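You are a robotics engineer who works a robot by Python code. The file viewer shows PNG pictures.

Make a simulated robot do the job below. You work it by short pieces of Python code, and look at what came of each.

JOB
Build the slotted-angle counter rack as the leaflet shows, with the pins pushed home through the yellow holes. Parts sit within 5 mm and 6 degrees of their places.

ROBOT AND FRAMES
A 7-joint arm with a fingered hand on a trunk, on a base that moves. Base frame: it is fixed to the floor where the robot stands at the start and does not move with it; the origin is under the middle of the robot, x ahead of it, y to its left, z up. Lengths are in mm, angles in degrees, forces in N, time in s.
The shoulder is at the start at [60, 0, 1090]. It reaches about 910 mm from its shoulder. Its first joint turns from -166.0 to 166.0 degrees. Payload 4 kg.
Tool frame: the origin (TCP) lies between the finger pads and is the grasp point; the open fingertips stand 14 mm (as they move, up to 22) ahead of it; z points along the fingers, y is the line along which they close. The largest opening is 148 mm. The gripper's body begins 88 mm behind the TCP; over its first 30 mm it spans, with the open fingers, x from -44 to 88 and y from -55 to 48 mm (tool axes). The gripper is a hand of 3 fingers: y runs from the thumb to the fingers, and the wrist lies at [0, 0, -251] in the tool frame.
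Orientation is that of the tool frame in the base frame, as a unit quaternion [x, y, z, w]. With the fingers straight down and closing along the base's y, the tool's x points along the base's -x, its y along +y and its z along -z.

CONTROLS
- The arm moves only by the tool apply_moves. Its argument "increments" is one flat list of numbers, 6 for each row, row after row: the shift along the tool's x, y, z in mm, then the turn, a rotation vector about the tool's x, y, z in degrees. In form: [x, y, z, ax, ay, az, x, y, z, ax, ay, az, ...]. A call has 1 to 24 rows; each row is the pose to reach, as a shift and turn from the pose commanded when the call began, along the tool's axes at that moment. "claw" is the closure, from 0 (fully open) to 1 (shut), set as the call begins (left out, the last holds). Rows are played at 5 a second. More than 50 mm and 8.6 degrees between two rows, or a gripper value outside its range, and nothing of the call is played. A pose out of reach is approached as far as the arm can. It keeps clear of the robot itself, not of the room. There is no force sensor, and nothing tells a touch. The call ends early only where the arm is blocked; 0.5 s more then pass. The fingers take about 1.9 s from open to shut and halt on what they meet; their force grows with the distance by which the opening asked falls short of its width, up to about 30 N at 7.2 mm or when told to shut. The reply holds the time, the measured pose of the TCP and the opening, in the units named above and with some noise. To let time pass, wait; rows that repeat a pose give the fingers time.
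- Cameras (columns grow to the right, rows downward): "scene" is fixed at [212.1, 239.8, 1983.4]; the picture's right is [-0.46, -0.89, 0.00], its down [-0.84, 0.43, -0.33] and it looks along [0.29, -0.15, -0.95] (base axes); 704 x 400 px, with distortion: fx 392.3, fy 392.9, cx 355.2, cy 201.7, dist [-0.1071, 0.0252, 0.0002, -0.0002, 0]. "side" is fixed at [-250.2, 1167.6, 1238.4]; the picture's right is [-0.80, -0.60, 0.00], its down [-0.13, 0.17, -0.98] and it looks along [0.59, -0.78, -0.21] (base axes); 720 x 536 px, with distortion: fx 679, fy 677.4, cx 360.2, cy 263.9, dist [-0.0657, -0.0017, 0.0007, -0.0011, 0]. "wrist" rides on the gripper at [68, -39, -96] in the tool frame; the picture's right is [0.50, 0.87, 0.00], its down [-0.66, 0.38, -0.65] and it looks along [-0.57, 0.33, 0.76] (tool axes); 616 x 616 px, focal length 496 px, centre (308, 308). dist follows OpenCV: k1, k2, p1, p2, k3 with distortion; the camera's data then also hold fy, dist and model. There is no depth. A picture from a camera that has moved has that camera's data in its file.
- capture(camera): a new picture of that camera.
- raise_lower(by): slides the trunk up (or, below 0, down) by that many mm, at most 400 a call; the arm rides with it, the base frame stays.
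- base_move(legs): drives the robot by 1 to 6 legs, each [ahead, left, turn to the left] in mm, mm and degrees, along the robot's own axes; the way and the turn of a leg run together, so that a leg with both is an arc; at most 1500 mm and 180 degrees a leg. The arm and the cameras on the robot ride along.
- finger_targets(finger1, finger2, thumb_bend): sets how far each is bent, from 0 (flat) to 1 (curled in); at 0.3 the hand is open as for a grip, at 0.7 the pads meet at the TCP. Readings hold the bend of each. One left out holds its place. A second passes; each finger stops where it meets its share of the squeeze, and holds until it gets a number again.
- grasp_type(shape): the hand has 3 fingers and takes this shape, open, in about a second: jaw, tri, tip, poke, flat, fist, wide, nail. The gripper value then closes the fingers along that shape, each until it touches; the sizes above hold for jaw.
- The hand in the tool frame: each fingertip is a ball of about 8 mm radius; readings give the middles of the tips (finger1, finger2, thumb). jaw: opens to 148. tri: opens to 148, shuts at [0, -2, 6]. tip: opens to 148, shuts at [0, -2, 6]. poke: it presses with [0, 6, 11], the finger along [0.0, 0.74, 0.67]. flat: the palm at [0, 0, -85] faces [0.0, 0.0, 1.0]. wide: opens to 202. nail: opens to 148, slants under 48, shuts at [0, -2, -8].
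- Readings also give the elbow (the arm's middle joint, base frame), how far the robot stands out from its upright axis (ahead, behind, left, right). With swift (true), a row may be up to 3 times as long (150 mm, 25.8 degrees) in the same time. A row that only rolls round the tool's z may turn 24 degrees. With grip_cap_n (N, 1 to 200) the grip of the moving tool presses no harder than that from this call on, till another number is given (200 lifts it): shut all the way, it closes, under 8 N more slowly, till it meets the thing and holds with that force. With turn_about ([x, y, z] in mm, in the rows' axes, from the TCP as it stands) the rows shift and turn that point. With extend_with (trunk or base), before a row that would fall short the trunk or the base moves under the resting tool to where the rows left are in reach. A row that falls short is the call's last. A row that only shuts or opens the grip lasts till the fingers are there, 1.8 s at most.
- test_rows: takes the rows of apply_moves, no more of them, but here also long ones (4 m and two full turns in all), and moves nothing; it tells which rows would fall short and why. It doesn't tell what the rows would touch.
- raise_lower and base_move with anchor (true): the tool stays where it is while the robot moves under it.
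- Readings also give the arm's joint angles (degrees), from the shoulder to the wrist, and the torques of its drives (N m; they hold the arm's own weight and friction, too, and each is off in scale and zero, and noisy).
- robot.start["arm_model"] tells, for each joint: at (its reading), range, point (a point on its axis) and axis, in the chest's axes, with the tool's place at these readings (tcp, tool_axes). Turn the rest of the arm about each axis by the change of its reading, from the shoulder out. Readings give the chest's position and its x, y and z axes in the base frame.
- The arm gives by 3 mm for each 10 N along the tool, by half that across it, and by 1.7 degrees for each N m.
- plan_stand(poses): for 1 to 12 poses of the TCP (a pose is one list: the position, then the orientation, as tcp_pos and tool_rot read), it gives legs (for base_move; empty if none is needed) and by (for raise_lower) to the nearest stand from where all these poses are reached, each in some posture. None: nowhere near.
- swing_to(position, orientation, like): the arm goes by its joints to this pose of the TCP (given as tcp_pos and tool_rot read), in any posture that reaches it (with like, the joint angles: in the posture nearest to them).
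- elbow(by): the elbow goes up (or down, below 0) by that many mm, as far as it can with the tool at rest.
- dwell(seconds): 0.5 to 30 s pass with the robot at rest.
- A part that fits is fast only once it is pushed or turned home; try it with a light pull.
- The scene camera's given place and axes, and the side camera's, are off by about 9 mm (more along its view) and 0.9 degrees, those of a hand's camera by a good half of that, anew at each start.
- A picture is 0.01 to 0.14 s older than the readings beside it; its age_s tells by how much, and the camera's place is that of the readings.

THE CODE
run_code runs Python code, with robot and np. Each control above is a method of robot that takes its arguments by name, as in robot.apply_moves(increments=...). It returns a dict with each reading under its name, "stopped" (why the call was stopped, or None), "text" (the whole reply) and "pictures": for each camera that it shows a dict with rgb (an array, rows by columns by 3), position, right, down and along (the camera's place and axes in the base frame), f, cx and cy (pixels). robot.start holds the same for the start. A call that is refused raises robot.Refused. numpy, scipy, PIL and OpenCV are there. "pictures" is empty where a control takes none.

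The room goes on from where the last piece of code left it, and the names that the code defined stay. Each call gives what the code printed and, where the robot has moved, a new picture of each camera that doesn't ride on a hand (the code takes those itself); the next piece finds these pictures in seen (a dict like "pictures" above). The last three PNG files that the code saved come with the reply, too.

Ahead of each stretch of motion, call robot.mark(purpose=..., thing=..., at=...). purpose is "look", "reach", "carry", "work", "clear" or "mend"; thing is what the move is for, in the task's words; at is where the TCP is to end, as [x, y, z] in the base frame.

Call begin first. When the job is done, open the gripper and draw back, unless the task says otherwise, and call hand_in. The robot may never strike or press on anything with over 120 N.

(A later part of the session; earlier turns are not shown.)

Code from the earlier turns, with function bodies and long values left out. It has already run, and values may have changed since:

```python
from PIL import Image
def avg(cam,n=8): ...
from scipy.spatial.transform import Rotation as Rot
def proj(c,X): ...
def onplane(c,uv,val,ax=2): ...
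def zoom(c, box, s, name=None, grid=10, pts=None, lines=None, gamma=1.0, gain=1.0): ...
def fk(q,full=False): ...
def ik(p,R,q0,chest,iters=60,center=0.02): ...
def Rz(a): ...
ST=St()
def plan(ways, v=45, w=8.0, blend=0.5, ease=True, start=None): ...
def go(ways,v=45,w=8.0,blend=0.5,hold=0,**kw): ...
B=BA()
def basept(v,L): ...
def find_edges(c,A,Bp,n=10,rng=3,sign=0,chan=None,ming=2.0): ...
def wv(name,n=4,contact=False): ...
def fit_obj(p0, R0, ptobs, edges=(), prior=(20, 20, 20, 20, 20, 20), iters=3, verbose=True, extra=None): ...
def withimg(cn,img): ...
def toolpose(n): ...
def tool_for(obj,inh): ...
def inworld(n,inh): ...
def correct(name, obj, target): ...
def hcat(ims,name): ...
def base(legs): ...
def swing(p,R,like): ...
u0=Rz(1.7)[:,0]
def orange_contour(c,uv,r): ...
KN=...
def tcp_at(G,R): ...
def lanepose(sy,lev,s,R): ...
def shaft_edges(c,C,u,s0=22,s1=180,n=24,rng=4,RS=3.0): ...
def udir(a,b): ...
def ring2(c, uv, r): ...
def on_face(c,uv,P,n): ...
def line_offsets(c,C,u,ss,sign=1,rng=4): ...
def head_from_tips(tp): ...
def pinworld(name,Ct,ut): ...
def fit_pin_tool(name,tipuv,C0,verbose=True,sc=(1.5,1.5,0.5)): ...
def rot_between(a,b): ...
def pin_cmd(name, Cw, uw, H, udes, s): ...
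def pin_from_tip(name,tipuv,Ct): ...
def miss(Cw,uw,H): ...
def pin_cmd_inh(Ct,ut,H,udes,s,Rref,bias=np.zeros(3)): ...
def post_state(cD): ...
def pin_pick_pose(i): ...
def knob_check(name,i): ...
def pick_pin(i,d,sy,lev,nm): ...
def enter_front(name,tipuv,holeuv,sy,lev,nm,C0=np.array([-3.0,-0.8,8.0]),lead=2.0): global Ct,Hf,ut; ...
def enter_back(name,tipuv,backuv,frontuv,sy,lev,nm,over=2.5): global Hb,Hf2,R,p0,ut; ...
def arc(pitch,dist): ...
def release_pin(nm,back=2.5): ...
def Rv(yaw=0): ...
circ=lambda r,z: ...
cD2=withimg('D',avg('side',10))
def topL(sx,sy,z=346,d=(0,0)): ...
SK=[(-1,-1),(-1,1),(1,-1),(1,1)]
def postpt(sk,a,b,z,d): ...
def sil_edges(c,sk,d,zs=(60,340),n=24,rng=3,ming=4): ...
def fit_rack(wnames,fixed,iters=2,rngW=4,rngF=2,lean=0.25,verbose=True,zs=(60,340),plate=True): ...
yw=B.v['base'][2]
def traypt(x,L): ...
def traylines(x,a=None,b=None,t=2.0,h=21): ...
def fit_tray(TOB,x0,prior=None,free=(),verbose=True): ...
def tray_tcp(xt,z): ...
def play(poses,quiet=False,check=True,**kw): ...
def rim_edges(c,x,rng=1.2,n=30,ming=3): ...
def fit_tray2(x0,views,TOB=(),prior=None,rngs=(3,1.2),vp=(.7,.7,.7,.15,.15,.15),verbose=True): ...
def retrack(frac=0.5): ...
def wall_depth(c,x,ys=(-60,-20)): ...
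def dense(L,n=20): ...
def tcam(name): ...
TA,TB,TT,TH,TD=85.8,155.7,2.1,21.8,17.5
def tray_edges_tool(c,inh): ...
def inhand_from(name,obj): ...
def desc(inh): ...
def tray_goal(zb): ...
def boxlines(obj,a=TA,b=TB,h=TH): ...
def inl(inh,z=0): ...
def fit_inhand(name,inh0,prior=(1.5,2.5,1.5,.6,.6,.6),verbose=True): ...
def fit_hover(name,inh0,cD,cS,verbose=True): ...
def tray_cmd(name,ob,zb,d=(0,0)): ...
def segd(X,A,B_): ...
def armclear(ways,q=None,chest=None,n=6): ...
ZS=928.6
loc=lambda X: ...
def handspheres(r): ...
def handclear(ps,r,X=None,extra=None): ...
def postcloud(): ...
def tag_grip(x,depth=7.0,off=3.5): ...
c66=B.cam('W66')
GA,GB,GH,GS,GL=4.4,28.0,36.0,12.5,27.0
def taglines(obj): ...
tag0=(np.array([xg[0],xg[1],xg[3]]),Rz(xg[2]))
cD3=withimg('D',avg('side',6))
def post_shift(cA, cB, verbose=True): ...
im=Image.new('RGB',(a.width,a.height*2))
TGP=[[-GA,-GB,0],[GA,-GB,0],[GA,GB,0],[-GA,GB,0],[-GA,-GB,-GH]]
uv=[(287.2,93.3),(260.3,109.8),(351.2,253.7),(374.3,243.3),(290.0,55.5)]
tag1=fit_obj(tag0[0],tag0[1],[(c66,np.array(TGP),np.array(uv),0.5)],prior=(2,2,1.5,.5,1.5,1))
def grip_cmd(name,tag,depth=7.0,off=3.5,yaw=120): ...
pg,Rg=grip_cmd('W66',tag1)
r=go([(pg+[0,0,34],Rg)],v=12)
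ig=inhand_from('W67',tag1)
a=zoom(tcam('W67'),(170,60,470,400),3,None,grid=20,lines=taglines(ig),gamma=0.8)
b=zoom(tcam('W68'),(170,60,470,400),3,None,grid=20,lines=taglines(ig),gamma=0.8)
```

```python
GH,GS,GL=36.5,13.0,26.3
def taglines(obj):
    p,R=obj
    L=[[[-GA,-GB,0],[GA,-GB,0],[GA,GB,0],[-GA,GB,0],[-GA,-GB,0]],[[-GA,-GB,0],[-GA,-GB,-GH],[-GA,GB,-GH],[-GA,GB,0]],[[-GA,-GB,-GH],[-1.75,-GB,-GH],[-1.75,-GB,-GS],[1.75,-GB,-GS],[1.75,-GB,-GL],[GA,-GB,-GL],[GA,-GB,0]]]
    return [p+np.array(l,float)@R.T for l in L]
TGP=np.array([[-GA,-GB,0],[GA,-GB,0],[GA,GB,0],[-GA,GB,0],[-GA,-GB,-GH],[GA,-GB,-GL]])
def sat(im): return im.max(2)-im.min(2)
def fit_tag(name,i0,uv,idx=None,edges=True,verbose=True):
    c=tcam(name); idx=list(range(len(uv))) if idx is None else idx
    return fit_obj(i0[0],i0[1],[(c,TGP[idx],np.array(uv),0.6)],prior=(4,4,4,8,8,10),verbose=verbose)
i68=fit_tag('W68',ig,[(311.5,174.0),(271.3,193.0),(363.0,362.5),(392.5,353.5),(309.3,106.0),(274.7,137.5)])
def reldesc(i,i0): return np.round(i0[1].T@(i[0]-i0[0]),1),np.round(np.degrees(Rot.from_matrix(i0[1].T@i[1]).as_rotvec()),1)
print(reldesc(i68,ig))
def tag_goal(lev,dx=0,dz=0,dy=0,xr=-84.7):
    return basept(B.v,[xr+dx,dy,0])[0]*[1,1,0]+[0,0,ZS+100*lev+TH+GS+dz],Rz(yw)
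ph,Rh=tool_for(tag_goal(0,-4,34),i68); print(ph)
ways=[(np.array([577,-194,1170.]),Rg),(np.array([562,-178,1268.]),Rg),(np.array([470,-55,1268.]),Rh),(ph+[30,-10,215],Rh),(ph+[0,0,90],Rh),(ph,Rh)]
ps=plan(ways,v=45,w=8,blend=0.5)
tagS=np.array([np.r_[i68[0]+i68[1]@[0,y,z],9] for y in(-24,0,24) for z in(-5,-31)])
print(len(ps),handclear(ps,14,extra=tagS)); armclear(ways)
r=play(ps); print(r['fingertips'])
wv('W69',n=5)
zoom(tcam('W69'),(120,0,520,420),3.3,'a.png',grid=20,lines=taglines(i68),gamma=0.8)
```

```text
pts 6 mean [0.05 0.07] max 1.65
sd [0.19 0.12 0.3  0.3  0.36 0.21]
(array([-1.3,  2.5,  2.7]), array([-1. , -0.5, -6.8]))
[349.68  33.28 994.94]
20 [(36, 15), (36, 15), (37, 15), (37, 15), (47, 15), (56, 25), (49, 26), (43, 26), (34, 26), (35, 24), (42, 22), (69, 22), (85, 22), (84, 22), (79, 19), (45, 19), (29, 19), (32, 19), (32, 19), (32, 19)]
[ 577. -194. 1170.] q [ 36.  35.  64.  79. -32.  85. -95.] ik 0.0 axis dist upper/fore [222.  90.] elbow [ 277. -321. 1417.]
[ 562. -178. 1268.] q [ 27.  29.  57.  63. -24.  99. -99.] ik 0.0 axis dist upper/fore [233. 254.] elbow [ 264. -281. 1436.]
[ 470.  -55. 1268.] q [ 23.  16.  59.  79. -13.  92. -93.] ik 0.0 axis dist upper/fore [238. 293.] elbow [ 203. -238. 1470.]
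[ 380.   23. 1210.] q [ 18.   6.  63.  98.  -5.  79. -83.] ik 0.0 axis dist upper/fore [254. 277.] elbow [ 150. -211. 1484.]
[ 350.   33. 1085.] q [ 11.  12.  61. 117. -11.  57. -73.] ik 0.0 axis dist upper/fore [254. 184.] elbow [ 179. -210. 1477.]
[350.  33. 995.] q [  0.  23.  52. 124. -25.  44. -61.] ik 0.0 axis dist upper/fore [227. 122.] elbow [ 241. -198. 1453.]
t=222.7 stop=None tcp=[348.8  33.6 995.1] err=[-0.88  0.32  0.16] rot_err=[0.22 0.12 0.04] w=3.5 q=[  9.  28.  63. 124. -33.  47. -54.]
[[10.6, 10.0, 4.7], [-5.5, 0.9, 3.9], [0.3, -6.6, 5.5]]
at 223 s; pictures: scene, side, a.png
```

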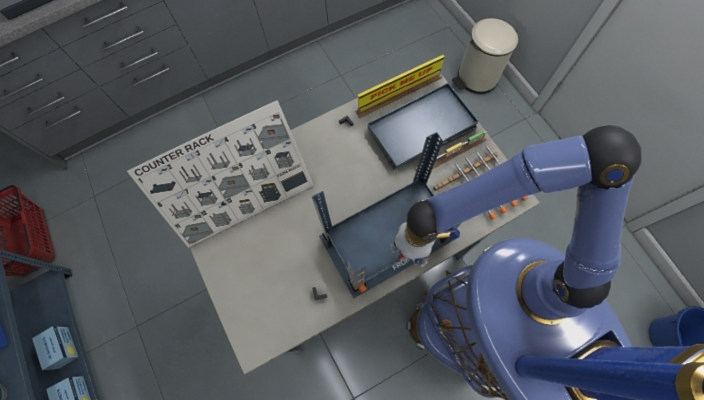

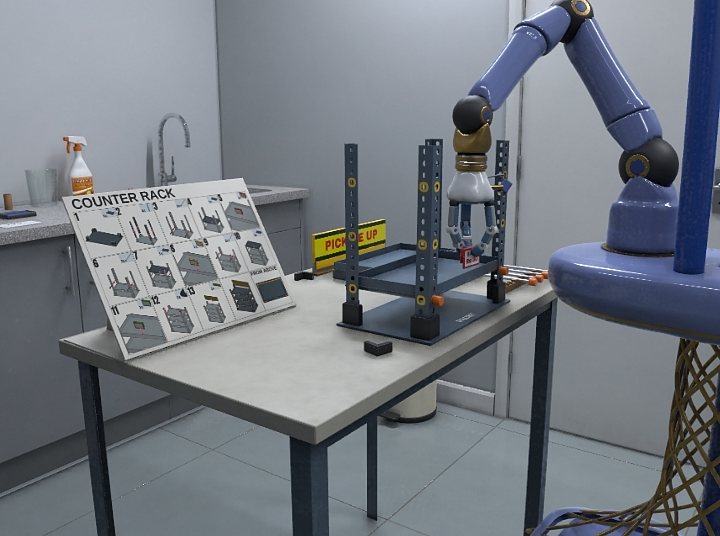

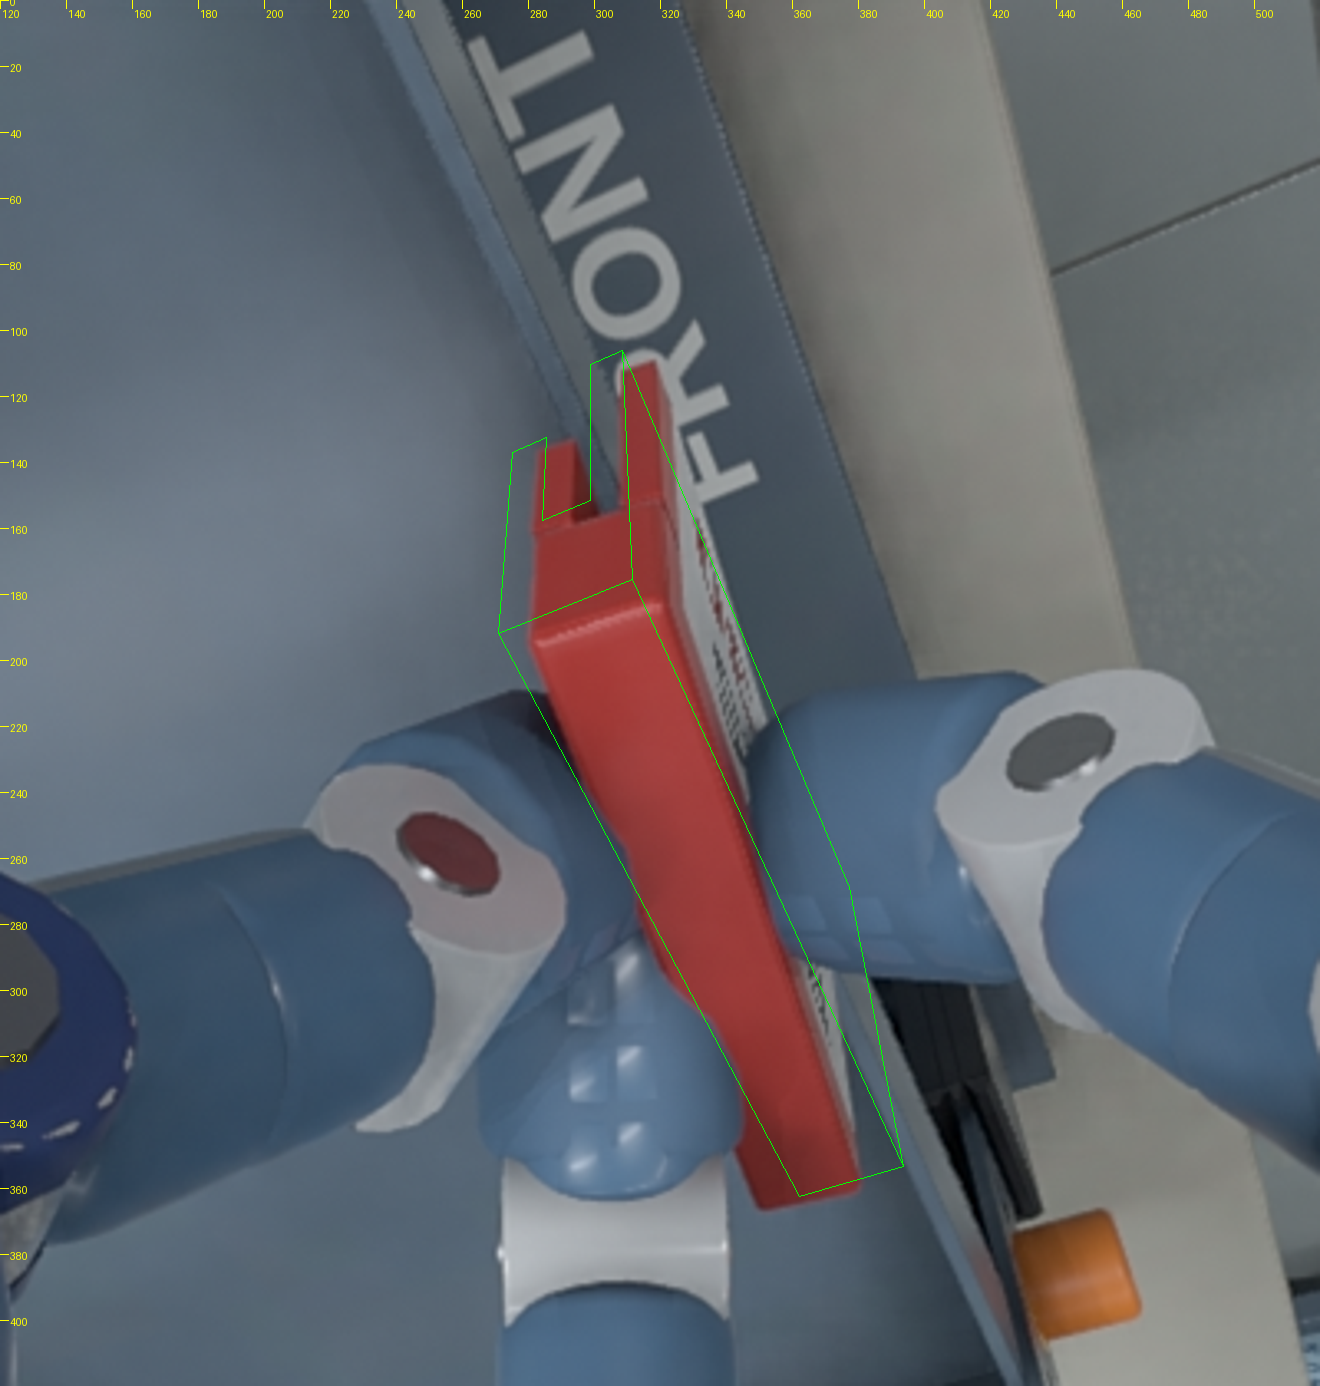

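```python
i69=fit_tag('W69',i68,[(321.3,180.7),(279.7,195.5),(350.5,366.7),(380.5,360.0),(318.7,108.7),(283.7,137.0)]); print(reldesc(i69,ig))
c69=B.cam('W69')
def rim_fit(name,lev,x0=-2.5,segs=((-28,-5),(110,135)),rng=4):
    c=B.cam(name); z=ZS+100*lev+TH; out=[]
    for off in(0,2.3):
        for y0,y1 in segs:
            A_,B_=basept(B.v,[[-TA+x0+off,y0,0],[-TA+x0+off,y1,0]]); A_[2]=B_[2]=z
            f=find_edges(c,A_,B_,8,rng,ming=1.0)
            L=np.array([Rz(yw).T@(onplane(c,k[1],z)-basept(B.v,[0,0,0])[0]) for k in f]); print(off,y0,np.round(L[:,0],1) if len(L) else None)
def rimlines(lev,x,y0=-60,y1=150,dyaw=0):
    z=ZS+100*lev+TH; o=[]
    for off,dz in((0,0),(2.3,0),(0,-TH+3)):
        X=basept(B.v,[[x+off-np.radians(dyaw)*y,y,0] for y in np.linspace(y0,y1,8)]); X[:,2]=z+dz; o.append(X)
    return o
a=zoom(c69,(220,0,330,130),7,None,grid=10,gamma=0.7,lines=rimlines(0,-TA-2.5)); b=zoom(c69,(365,310,475,440),7,None,grid=10,gamma=0.7,lines=rimlines(0,-TA-2.5)); hcat([a,b],'a.png')
print(proj(c69,rimlines(0,-TA-2.5)[0]))
```

```text
pts 6 mean [ 0.04 -0.01] max 1.32
sd [0.17 0.11 0.29 0.27 0.32 0.2 ]
(array([0.1, 3.7, 2.6]), array([ -1.6,   0.7, -12.1]))
[[230.85 -33.24]
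 [286.31  91.74]
 [327.94 185.55]
 [360.35 258.57]
 [386.28 317.02]
 [407.51 364.85]
 [425.21 404.73]
 [440.19 438.49]]
at 223 s; pictures: a.png
```

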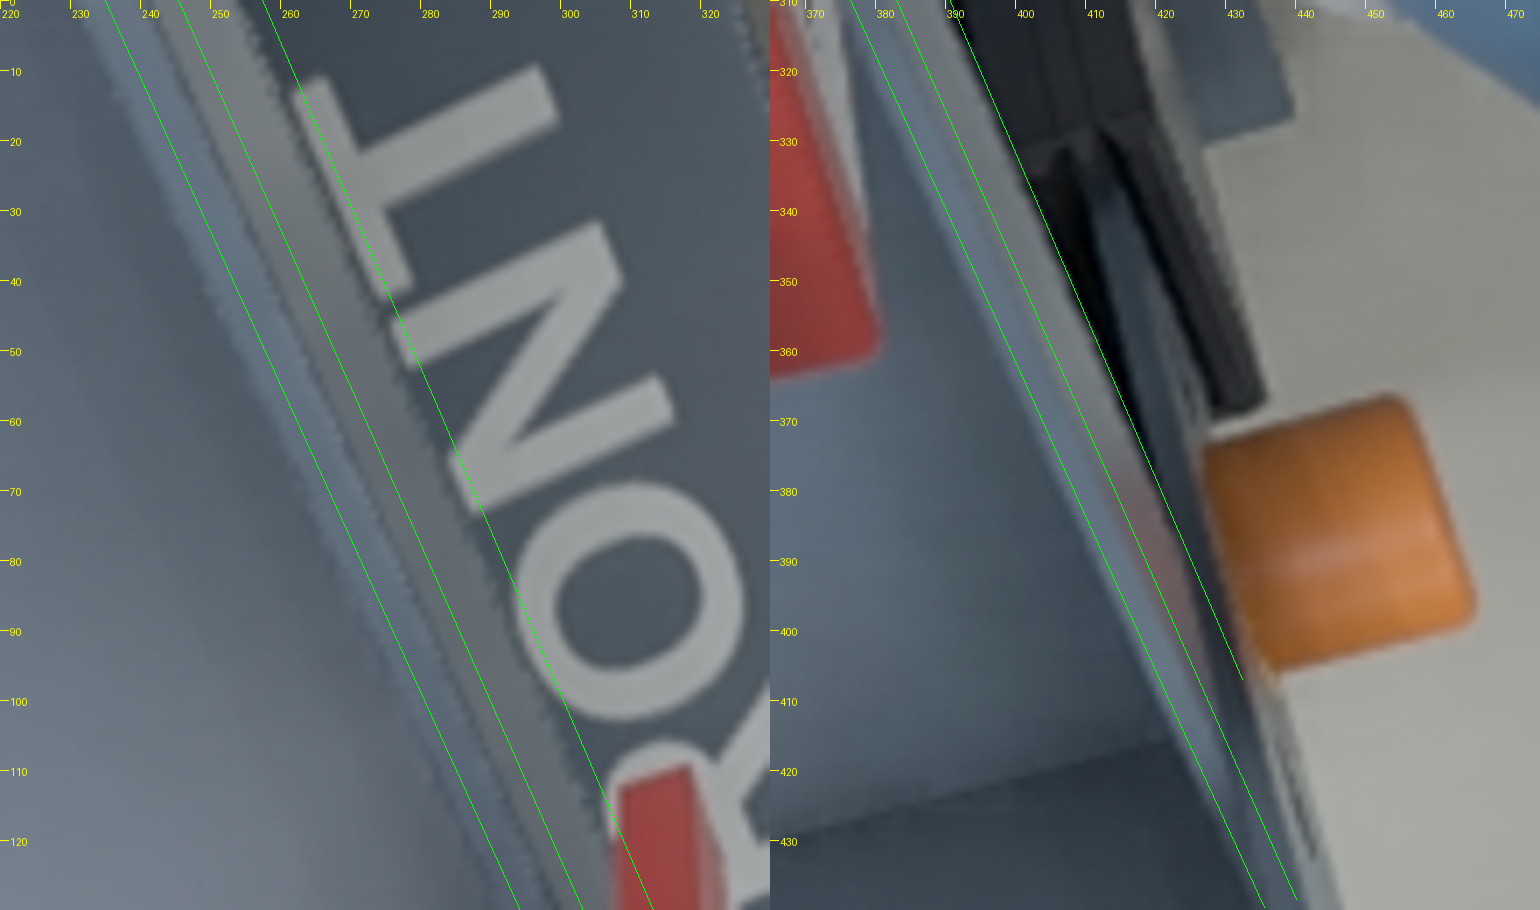

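```python
def rim_fit(name,lev,x0=-87.3,segs=((-48,-25),(75,115)),rng=4):
    c=B.cam(name); z=ZS+100*lev+TH; Ls=[]; o0=basept(B.v,[0,0,0])[0]
    for y0,y1 in segs:
        A_,B_=basept(B.v,[[x0,y0,0],[x0,y1,0]]); A_[2]=B_[2]=z
        f=find_edges(c,A_,B_,10,rng,chan=lambda im:im[...,2]-im[...,0],ming=0.8)
        L=np.array([Rz(yw).T@(onplane(c,k[1],z)-o0) for k in f]); print(np.round(L[:,0],1)); Ls.append(np.median(L,0))
    s=(Ls[1][0]-Ls[0][0])/(Ls[1][1]-Ls[0][1]); x=Ls[0][0]-s*Ls[0][1]; print('rim outer face at',x.round(2),'yaw',-np.degrees(s).round(2)); return x,-np.degrees(s)
xr,dyw=rim_fit('W69',0)
tg=inworld('W69',i69)
def tag_cmd(name,tg,lev,xr,dx,dz,dy=0,dyaw=0):
    g=tag_goal(lev,dx,dz,dy,xr+1.15); return correct(name,tg,(g[0],Rz(dyaw)@g[1]))
print('tag now',Rz(yw).T@(tg[0]-tag_goal(0,0,0,0,xr+1.15)[0]),np.degrees(Rot.from_matrix(Rz(yw).T@tg[1]).as_rotvec()))
robot.mark(purpose='work',thing='clip the red tag on the tray rim',at=list(np.round(tag_cmd('W69',tg,0,xr,0,0)[0])))
ps=[tag_cmd('W69',tg,0,xr,dx,dz,dyaw=0.5) for dx,dz in[(-3.5,29),(-3,23),(-2.5,18),(-1,17),(0.6,17)]]
r=play(ps); print(r['fingertips'])
wv('W70',n=4)
zoom(tcam('W70'),(200,60,460,400),4,'a.png',grid=20,lines=taglines(i69),gamma=0.8)
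zoom(withimg('D',avg('side',4)),(445,235,495,290),16,'b.png',gamma=0.7,grid=5)
```

```text
[-87.2 -87.2 -87.3 -87.3 -87.2 -87.4 -87.3 -87.3 -87.3 -87.3]
[-87.6 -87.6 -87.6 -87.6 -87.7 -87.7 -87.7 -87.7 -87.7 -87.7]
rim outer face at -87.4 yaw 0.16
tag now [-1.65  1.46 34.04] [-0.62  1.19 -5.28]
t=224.1 stop=None tcp=[350.7  32.8 977.6] err=[-1.66  0.29 -0.38] rot_err=[-0.16  0.11 -0.09] w=3.0 q=[  8.  30.  62. 126. -38.  44. -55.]
[[10.6, 10.0, 4.7], [-5.5, 0.9, 3.9], [-0.1, -5.7, 6.3]]
at 224 s; pictures: scene, side, a.png, b.png
```

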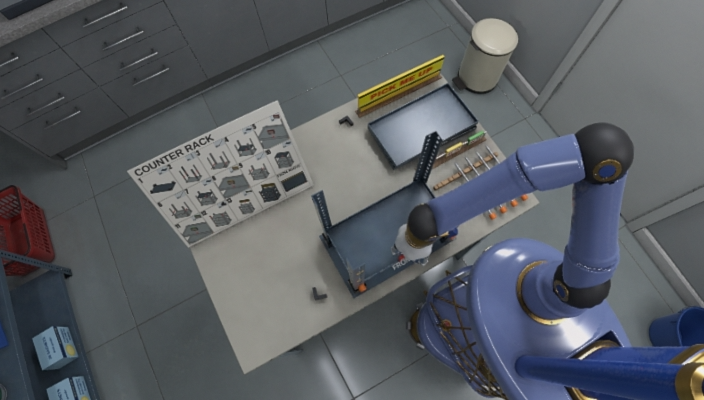

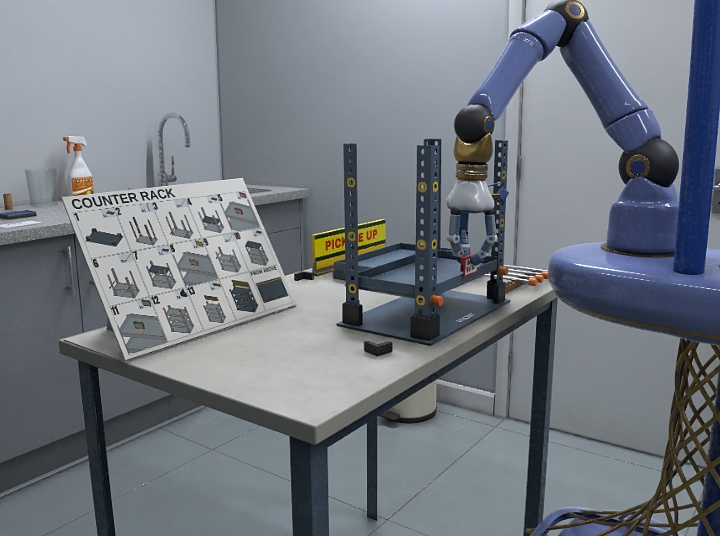

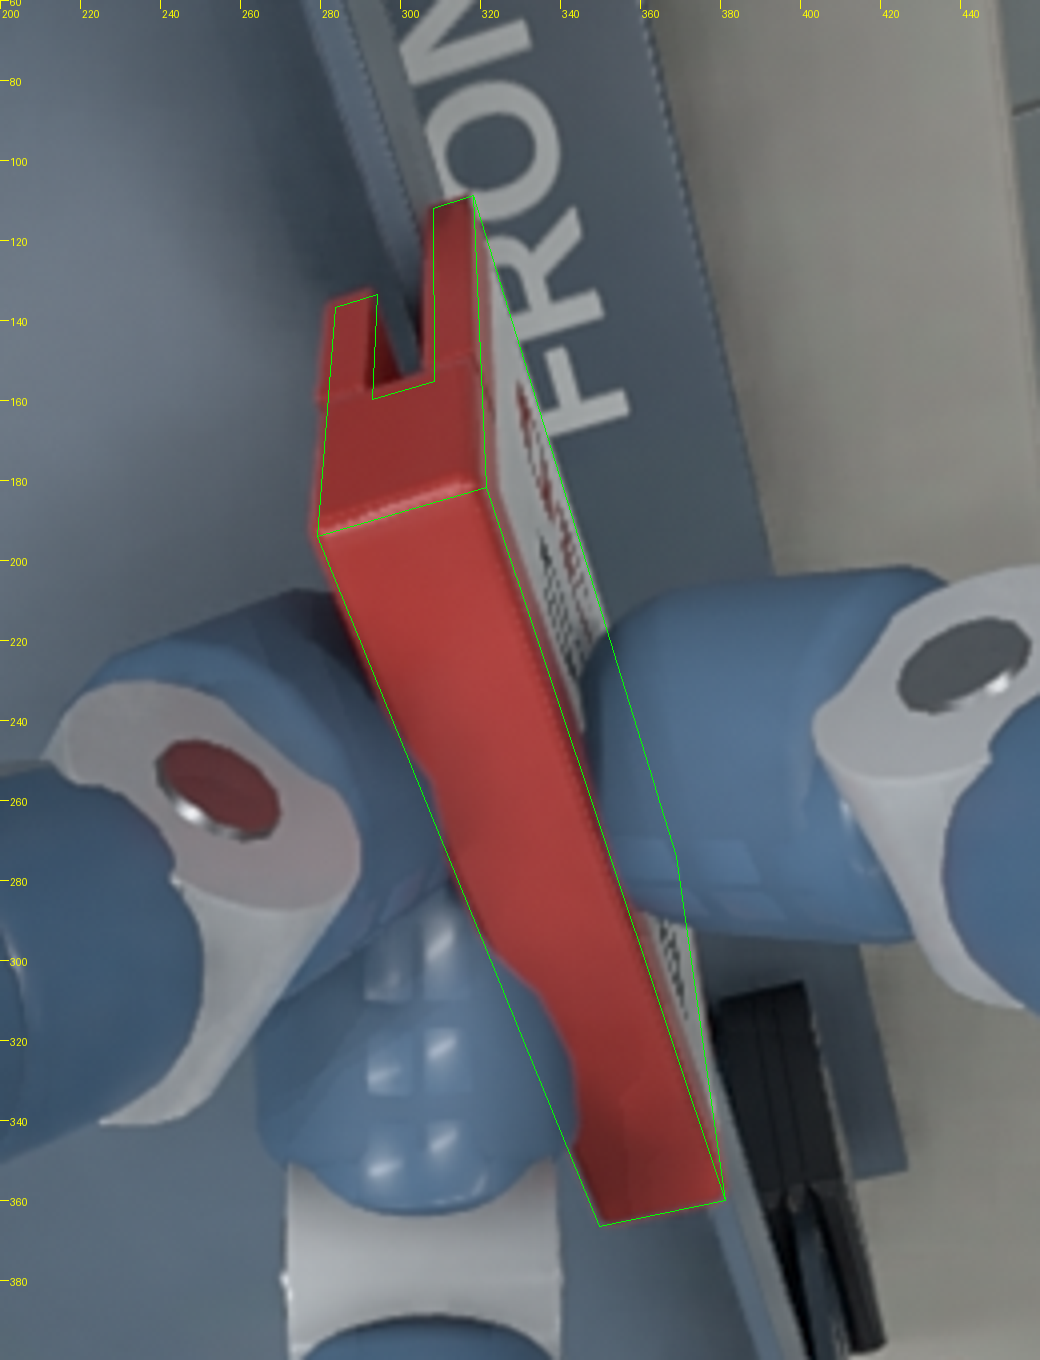

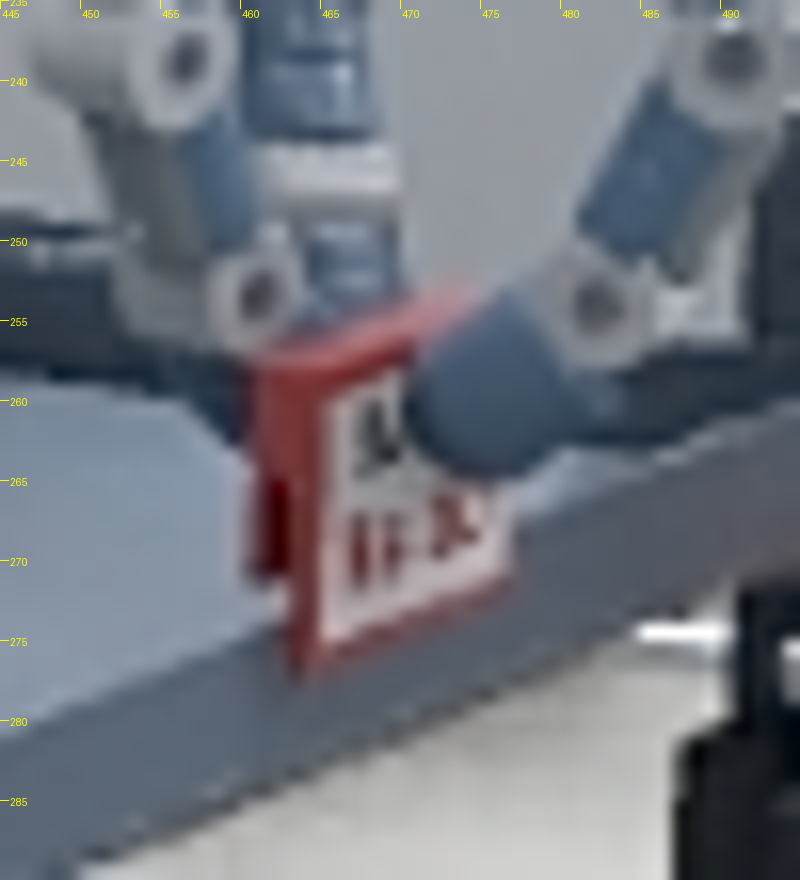

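```python
i70=fit_tag('W70',i69,[(319.8,179.7),(277.5,193.8),(349.5,366.2),(380.3,359.8),(317.7,108.5),(281.7,135.7)]); print(reldesc(i70,i69))
xr2,_=rim_fit('W70',0,segs=((-48,-30),(50,100)))
tg=inworld('W70',i70); g=tag_goal(0,0,0,0,xr2+1.15)
print('tag now',Rz(yw).T@(tg[0]-g[0]),np.degrees(Rot.from_matrix(Rz(yw).T@tg[1]).as_rotvec()))
for y in(-28,28): print('slot mouth centre rel. rim centre',(Rz(yw).T@(tg[0]+tg[1]@[0,y,-GL]-g[0]+[0,0,GS])).round(2))
```

```text
pts 6 mean [ 0.01 -0.02] max 0.99
sd [0.16 0.11 0.3  0.28 0.29 0.16]
(array([ 0.2, -0.4,  0.1]), array([ 0.2, -0. ,  0.1]))
[-87.1 -87.  -87.  -87.  -87.  -87.1 -87.1 -87.1 -87.1 -87.7]
[-87.9 -87.7 -87.  -87.2 -87.3 -87.3 -87.3 -87.3 -87.4 -87.4]
rim outer face at -87.14 yaw 0.12
tag now [ 0.17 -0.33 16.8 ] [ 0.04 -0.03  0.55]
slot mouth centre rel. rim centre [  0.45 -28.31   3.48]
slot mouth centre rel. rim centre [-0.09 27.68  3.52]
at 224 s; pictures: none, as the robot has not moved
```

```python
tq0=np.array(ST.last['joint torques'])
ps=[tag_cmd('W70',tg,0,xr2,dx,dz) for dx,dz in[(0.2,14),(0.2,11),(0.2,7),(0.4,3),(1.5,0.5),(2.3,-0.5),(2.3,-2)]]
r=play(ps); print(r['fingertips'],np.array(r['joint torques'])-tq0)
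wv('W71',n=4,contact=True)
zoom(tcam('W71'),(200,60,460,400),4,'a.png',grid=20,lines=taglines(i70),gamma=0.8)
cD3=withimg('D',avg('side',6)); post_shift(cD2,cD3)
zoom(cD3,(445,235,495,290),16,'b.png',gamma=0.7,grid=5,lines=taglines(tag_goal(0))[1:2])
```

```text
t=226.0 stop=None tcp=[352.7  32.2 961.1] err=[-1.76 -0.65  1.92] rot_err=[-0.03 -0.13  0.09] w=3.4 q=[  5.  32.  59. 126. -41.  42. -53.]
[[10.3, 9.8, 4.3], [-5.5, 0.9, 3.9], [-0.1, -5.7, 6.3]] [ 0.22  1.76 -0.86  1.45 -0.1  -0.2  -0.01]
settled after 4 captures 3.3
(-1, -1) [[2.1, -0.0], [-0.3, 0.0], [-0.1, -0.3]]
(-1, 1) [[0.1], [0.0], [-0.0]]
(1, -1) [[0.0, -0.4], [0.0, -0.6], [-0.3, -1.0]]
(1, 1) [[-0.6, -0.1], [-0.5, -0.6], [-1.6, -1.5]]
at 226 s; pictures: scene, side, a.png, b.png
```

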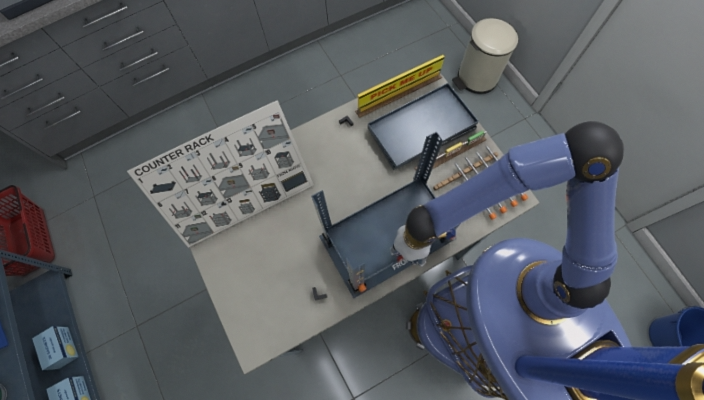

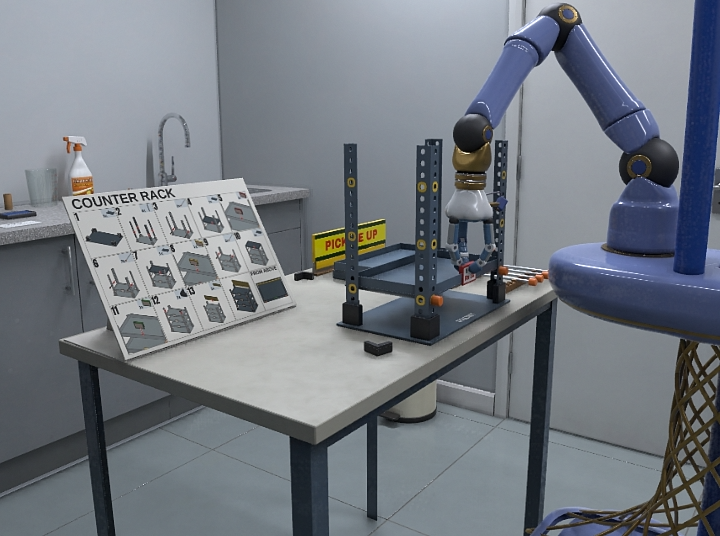

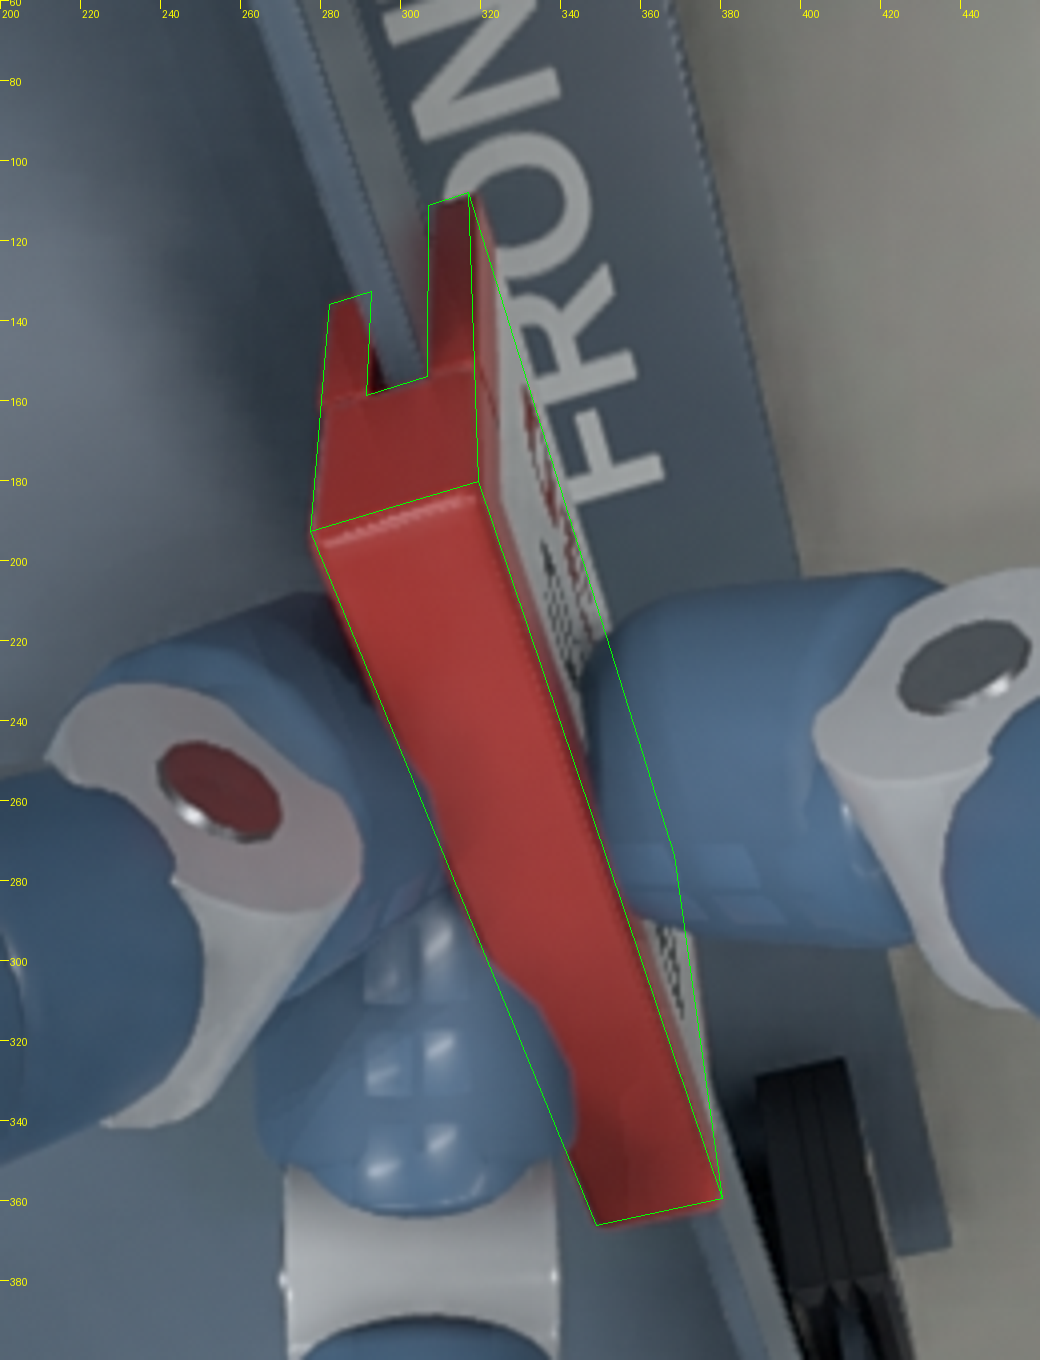

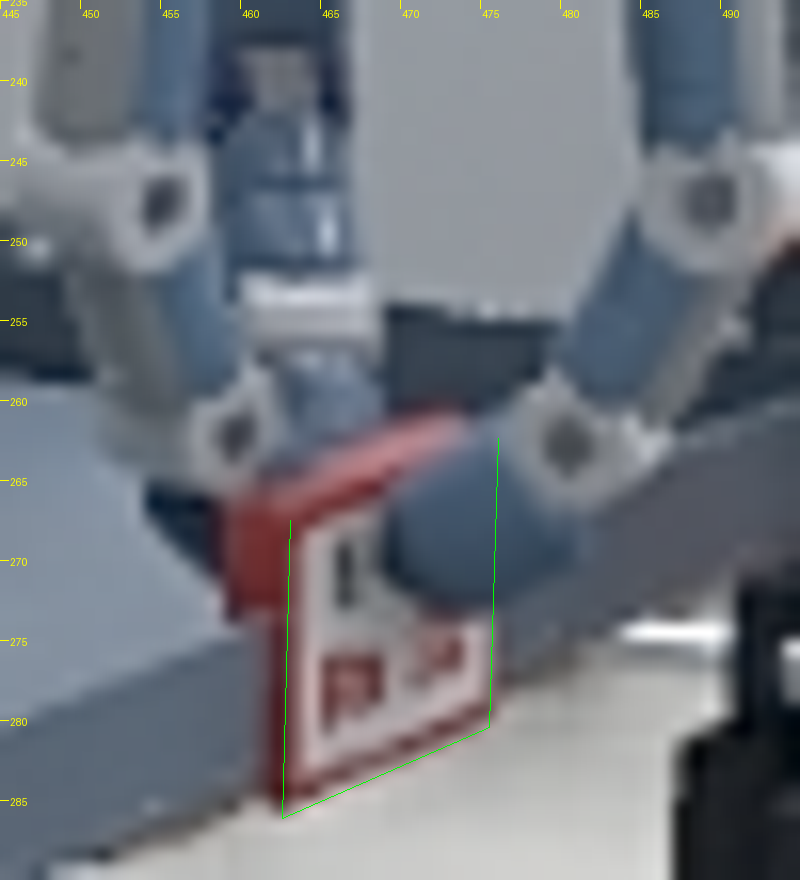

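```python
p0=ST.p.copy(); R0=ST.R.copy()
robot.mark(purpose='clear',thing='red tag',at=list(np.round(p0+[0,0,50])))
r=play([(p0+[-0.8,0,1],R0),(p0+[-1,0,1.5],R0),(p0+[-1,0,1.5],R0),(p0+[-1,0,4],R0),(p0+[-1,0,14],R0),(p0+[-3,0,32],R0),(p0+[-8,0,48],R0)],claw=0.78); print(r['fingertips'])
wv('W72',n=4); c72=B.cam('W72')
zoom(c72,(180,0,440,330),4,'a.png',grid=20,lines=taglines(tag_goal(0)),gamma=0.8)
cD3=withimg('D',avg('side',6)); post_shift(cD2,cD3)
zoom(cD3,(335,235,520,345),8,'b.png',gamma=0.7,grid=10)
BP=np.array([-470,-110]); chP=np.array([*BP,1150.])
pp,Rp=pin_pick_pose(2); pa=pp-Rp[:,2]*110+[0,0,10]
qa,e,er,P=ik(pa,Rp,[20,48,3,132,-19,-71,58],chP); print(pa,qa,e)
q=np.array(r['joint angles'])
for s in np.linspace(0,1,11):
    p_,R_=fk(q+(qa-q)*s); print(np.round(p_+chP),np.round(R_[:,2],2))
```

```text
t=227.9 stop=None tcp=[ 345.4   30.5 1007. ] err=[-1.06 -2.35 -0.18] rot_err=[-0.11  0.09 -0.16] w=45.0 q=[ 12.  26.  67. 125. -33.  48. -59.]
[[26.5, 14.5, 6.7], [-25.9, 14.6, 6.2], [0.2, -30.3, 6.0]]
settled after 3 captures 1.1
(-1, -1) [[-0.1, -0.0], [-0.0], [0.1, -0.1]]
(-1, 1) [[0.1], [0.0], [0.4]]
(1, -1) [[0.0, -0.3], [0.0, -0.3], [0.0, -0.7]]
(1, 1) [[-0.3, 0.2], [-0.1, -0.2], [-1.2, -0.6]]
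[ 224.64 -270.04  913.97] [ 26.01  60.16   3.6  105.1  -28.04 -59.42  64.28] 2.9673135796061134e-13
[-155.  147. 1010.] [ 0.02  0.03 -1.  ]
[-106.  161.  994.] [ 0.04  0.19 -0.98]
[-50. 161. 980.] [ 0.11  0.32 -0.94]
[  9. 147. 967.] [ 0.21  0.41 -0.89]
[ 67. 118. 954.] [ 0.34  0.46 -0.82]
[121.  73. 942.] [ 0.48  0.45 -0.75]
[167.  15. 930.] [ 0.62  0.41 -0.67]
[201. -52. 920.] [ 0.74  0.33 -0.58]
[ 222. -125.  914.] [ 0.84  0.23 -0.49]
[ 230. -199.  911.] [ 0.91  0.13 -0.39]
[ 225. -270.  914.] [ 0.96  0.03 -0.28]
at 228 s; pictures: scene, side, a.png, b.png
```

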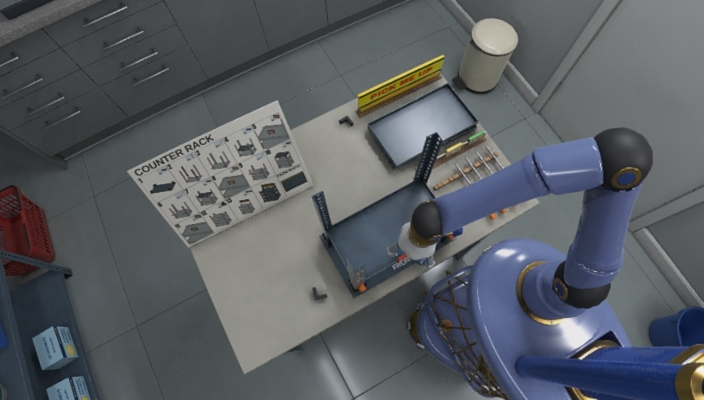

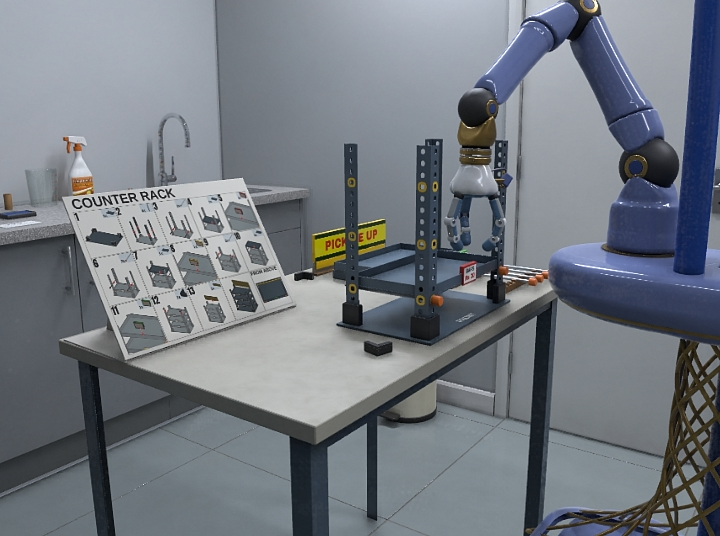

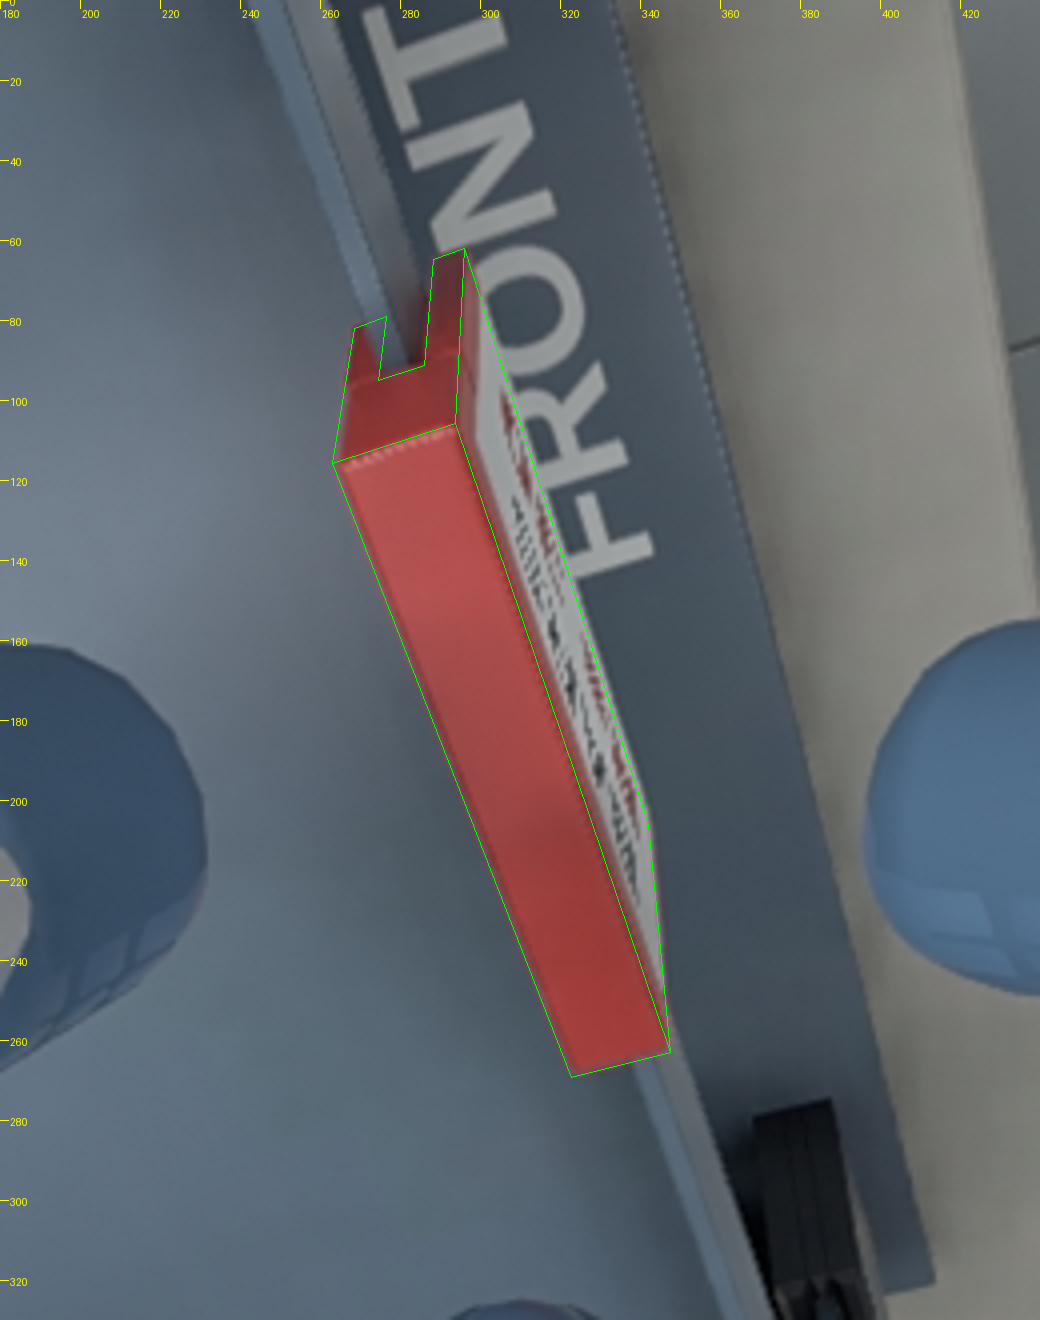

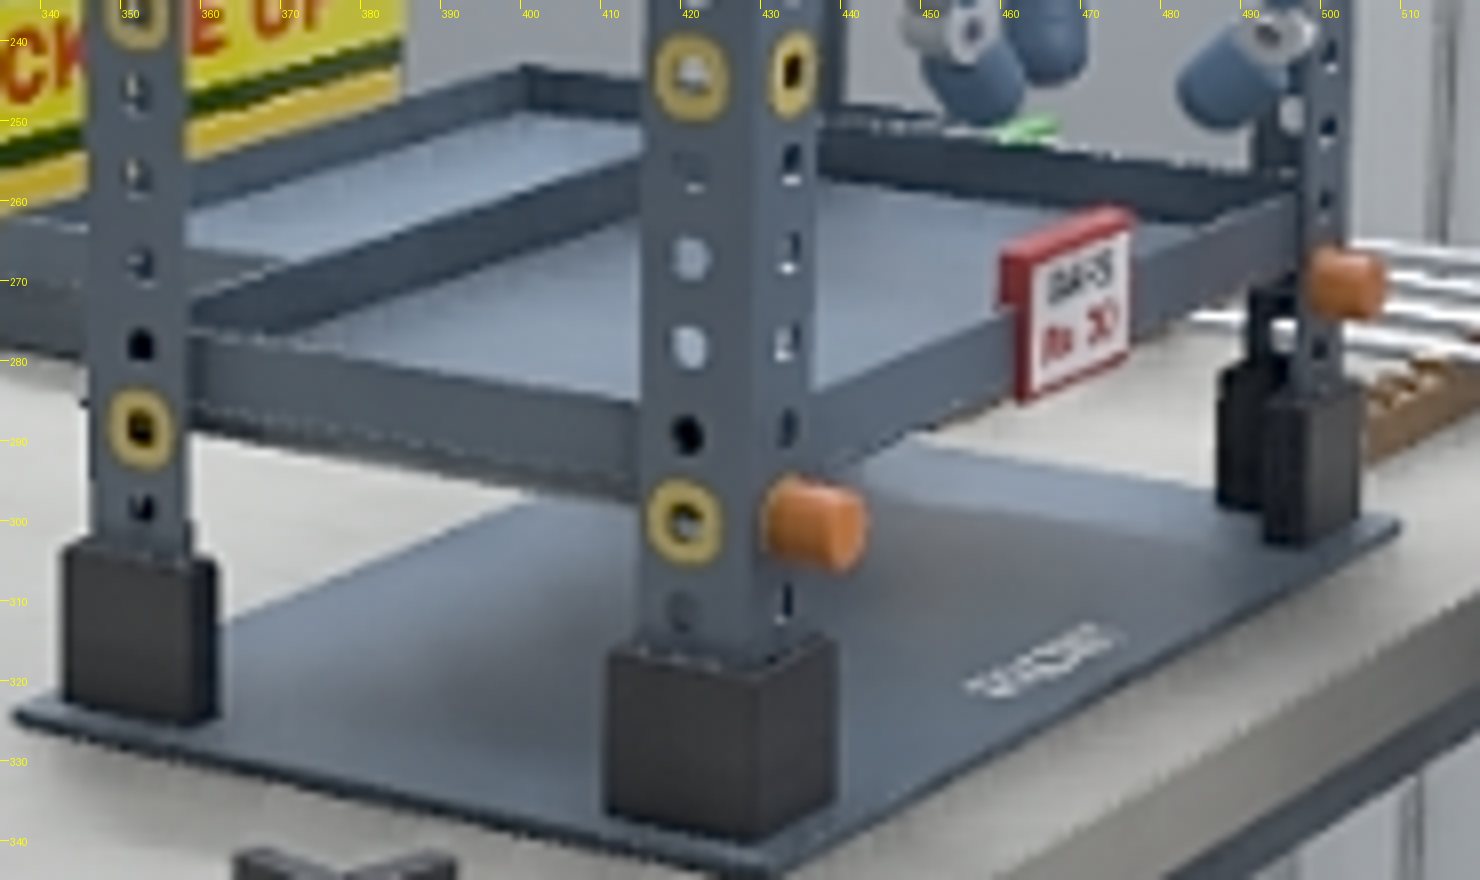

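```python
robot.mark(purpose='reach',thing='right middle pin',at=list(np.round(pp)))
xy=np.array(ST.last['robot x, y, heading'])
r=base([[float(BP[0]-xy[0]),float(BP[1]-xy[1]),0]])
r=robot.grasp_type(shape='tri'); ST.last=r
r=swing(pa,Rp,qa)
r=go([(pp-Rp[:,2]*32+[0,0,2],Rp)],v=11,claw=0.84); print(r['fingertips'])
c,d=knob_check('W73',2)
zoom(c,(150,0,470,350),3,'a.png',grid=20,pts=np.array([KN[2],KN[2]+u0*203]))
```

```text
t=231.4 stop=None tcp=[-165.   147.6 1006.8] err=[0. 0. 0.] rot_err=[0. 0. 0.] w=45.0 q=[ 12.  26.  67. 125. -33.  48. -59.]
[-476.7, -105.5, -0.2] [-478.0, -110.2, 1148.4] [1.0, -0.0001, 0.0002]
t=234.9 stop=None tcp=[ 225.7 -270.6  914.6] err=[ 1.06 -0.56  0.63] rot_err=[0.13 0.01 0.23] w=146.4 q=[ 27.  60.   5. 104. -29. -58.  64.]
t=237.1 stop=None tcp=[ 299.9 -268.4  885.1] err=[ 0.31 -0.59  0.63] rot_err=[ 0.11 -0.03  0.08] w=27.5 q=[ 24.  70.   7.  84. -28. -48.  67.]
[[17.9, 11.2, 6.6], [-17.3, 10.6, 5.5], [-0.8, -24.3, 5.6]]
settled after 3 captures 1.2
head offset for the command [-0.3   0.02 -0.21] median res 0.44
at 237 s; pictures: scene, side, a.png
```

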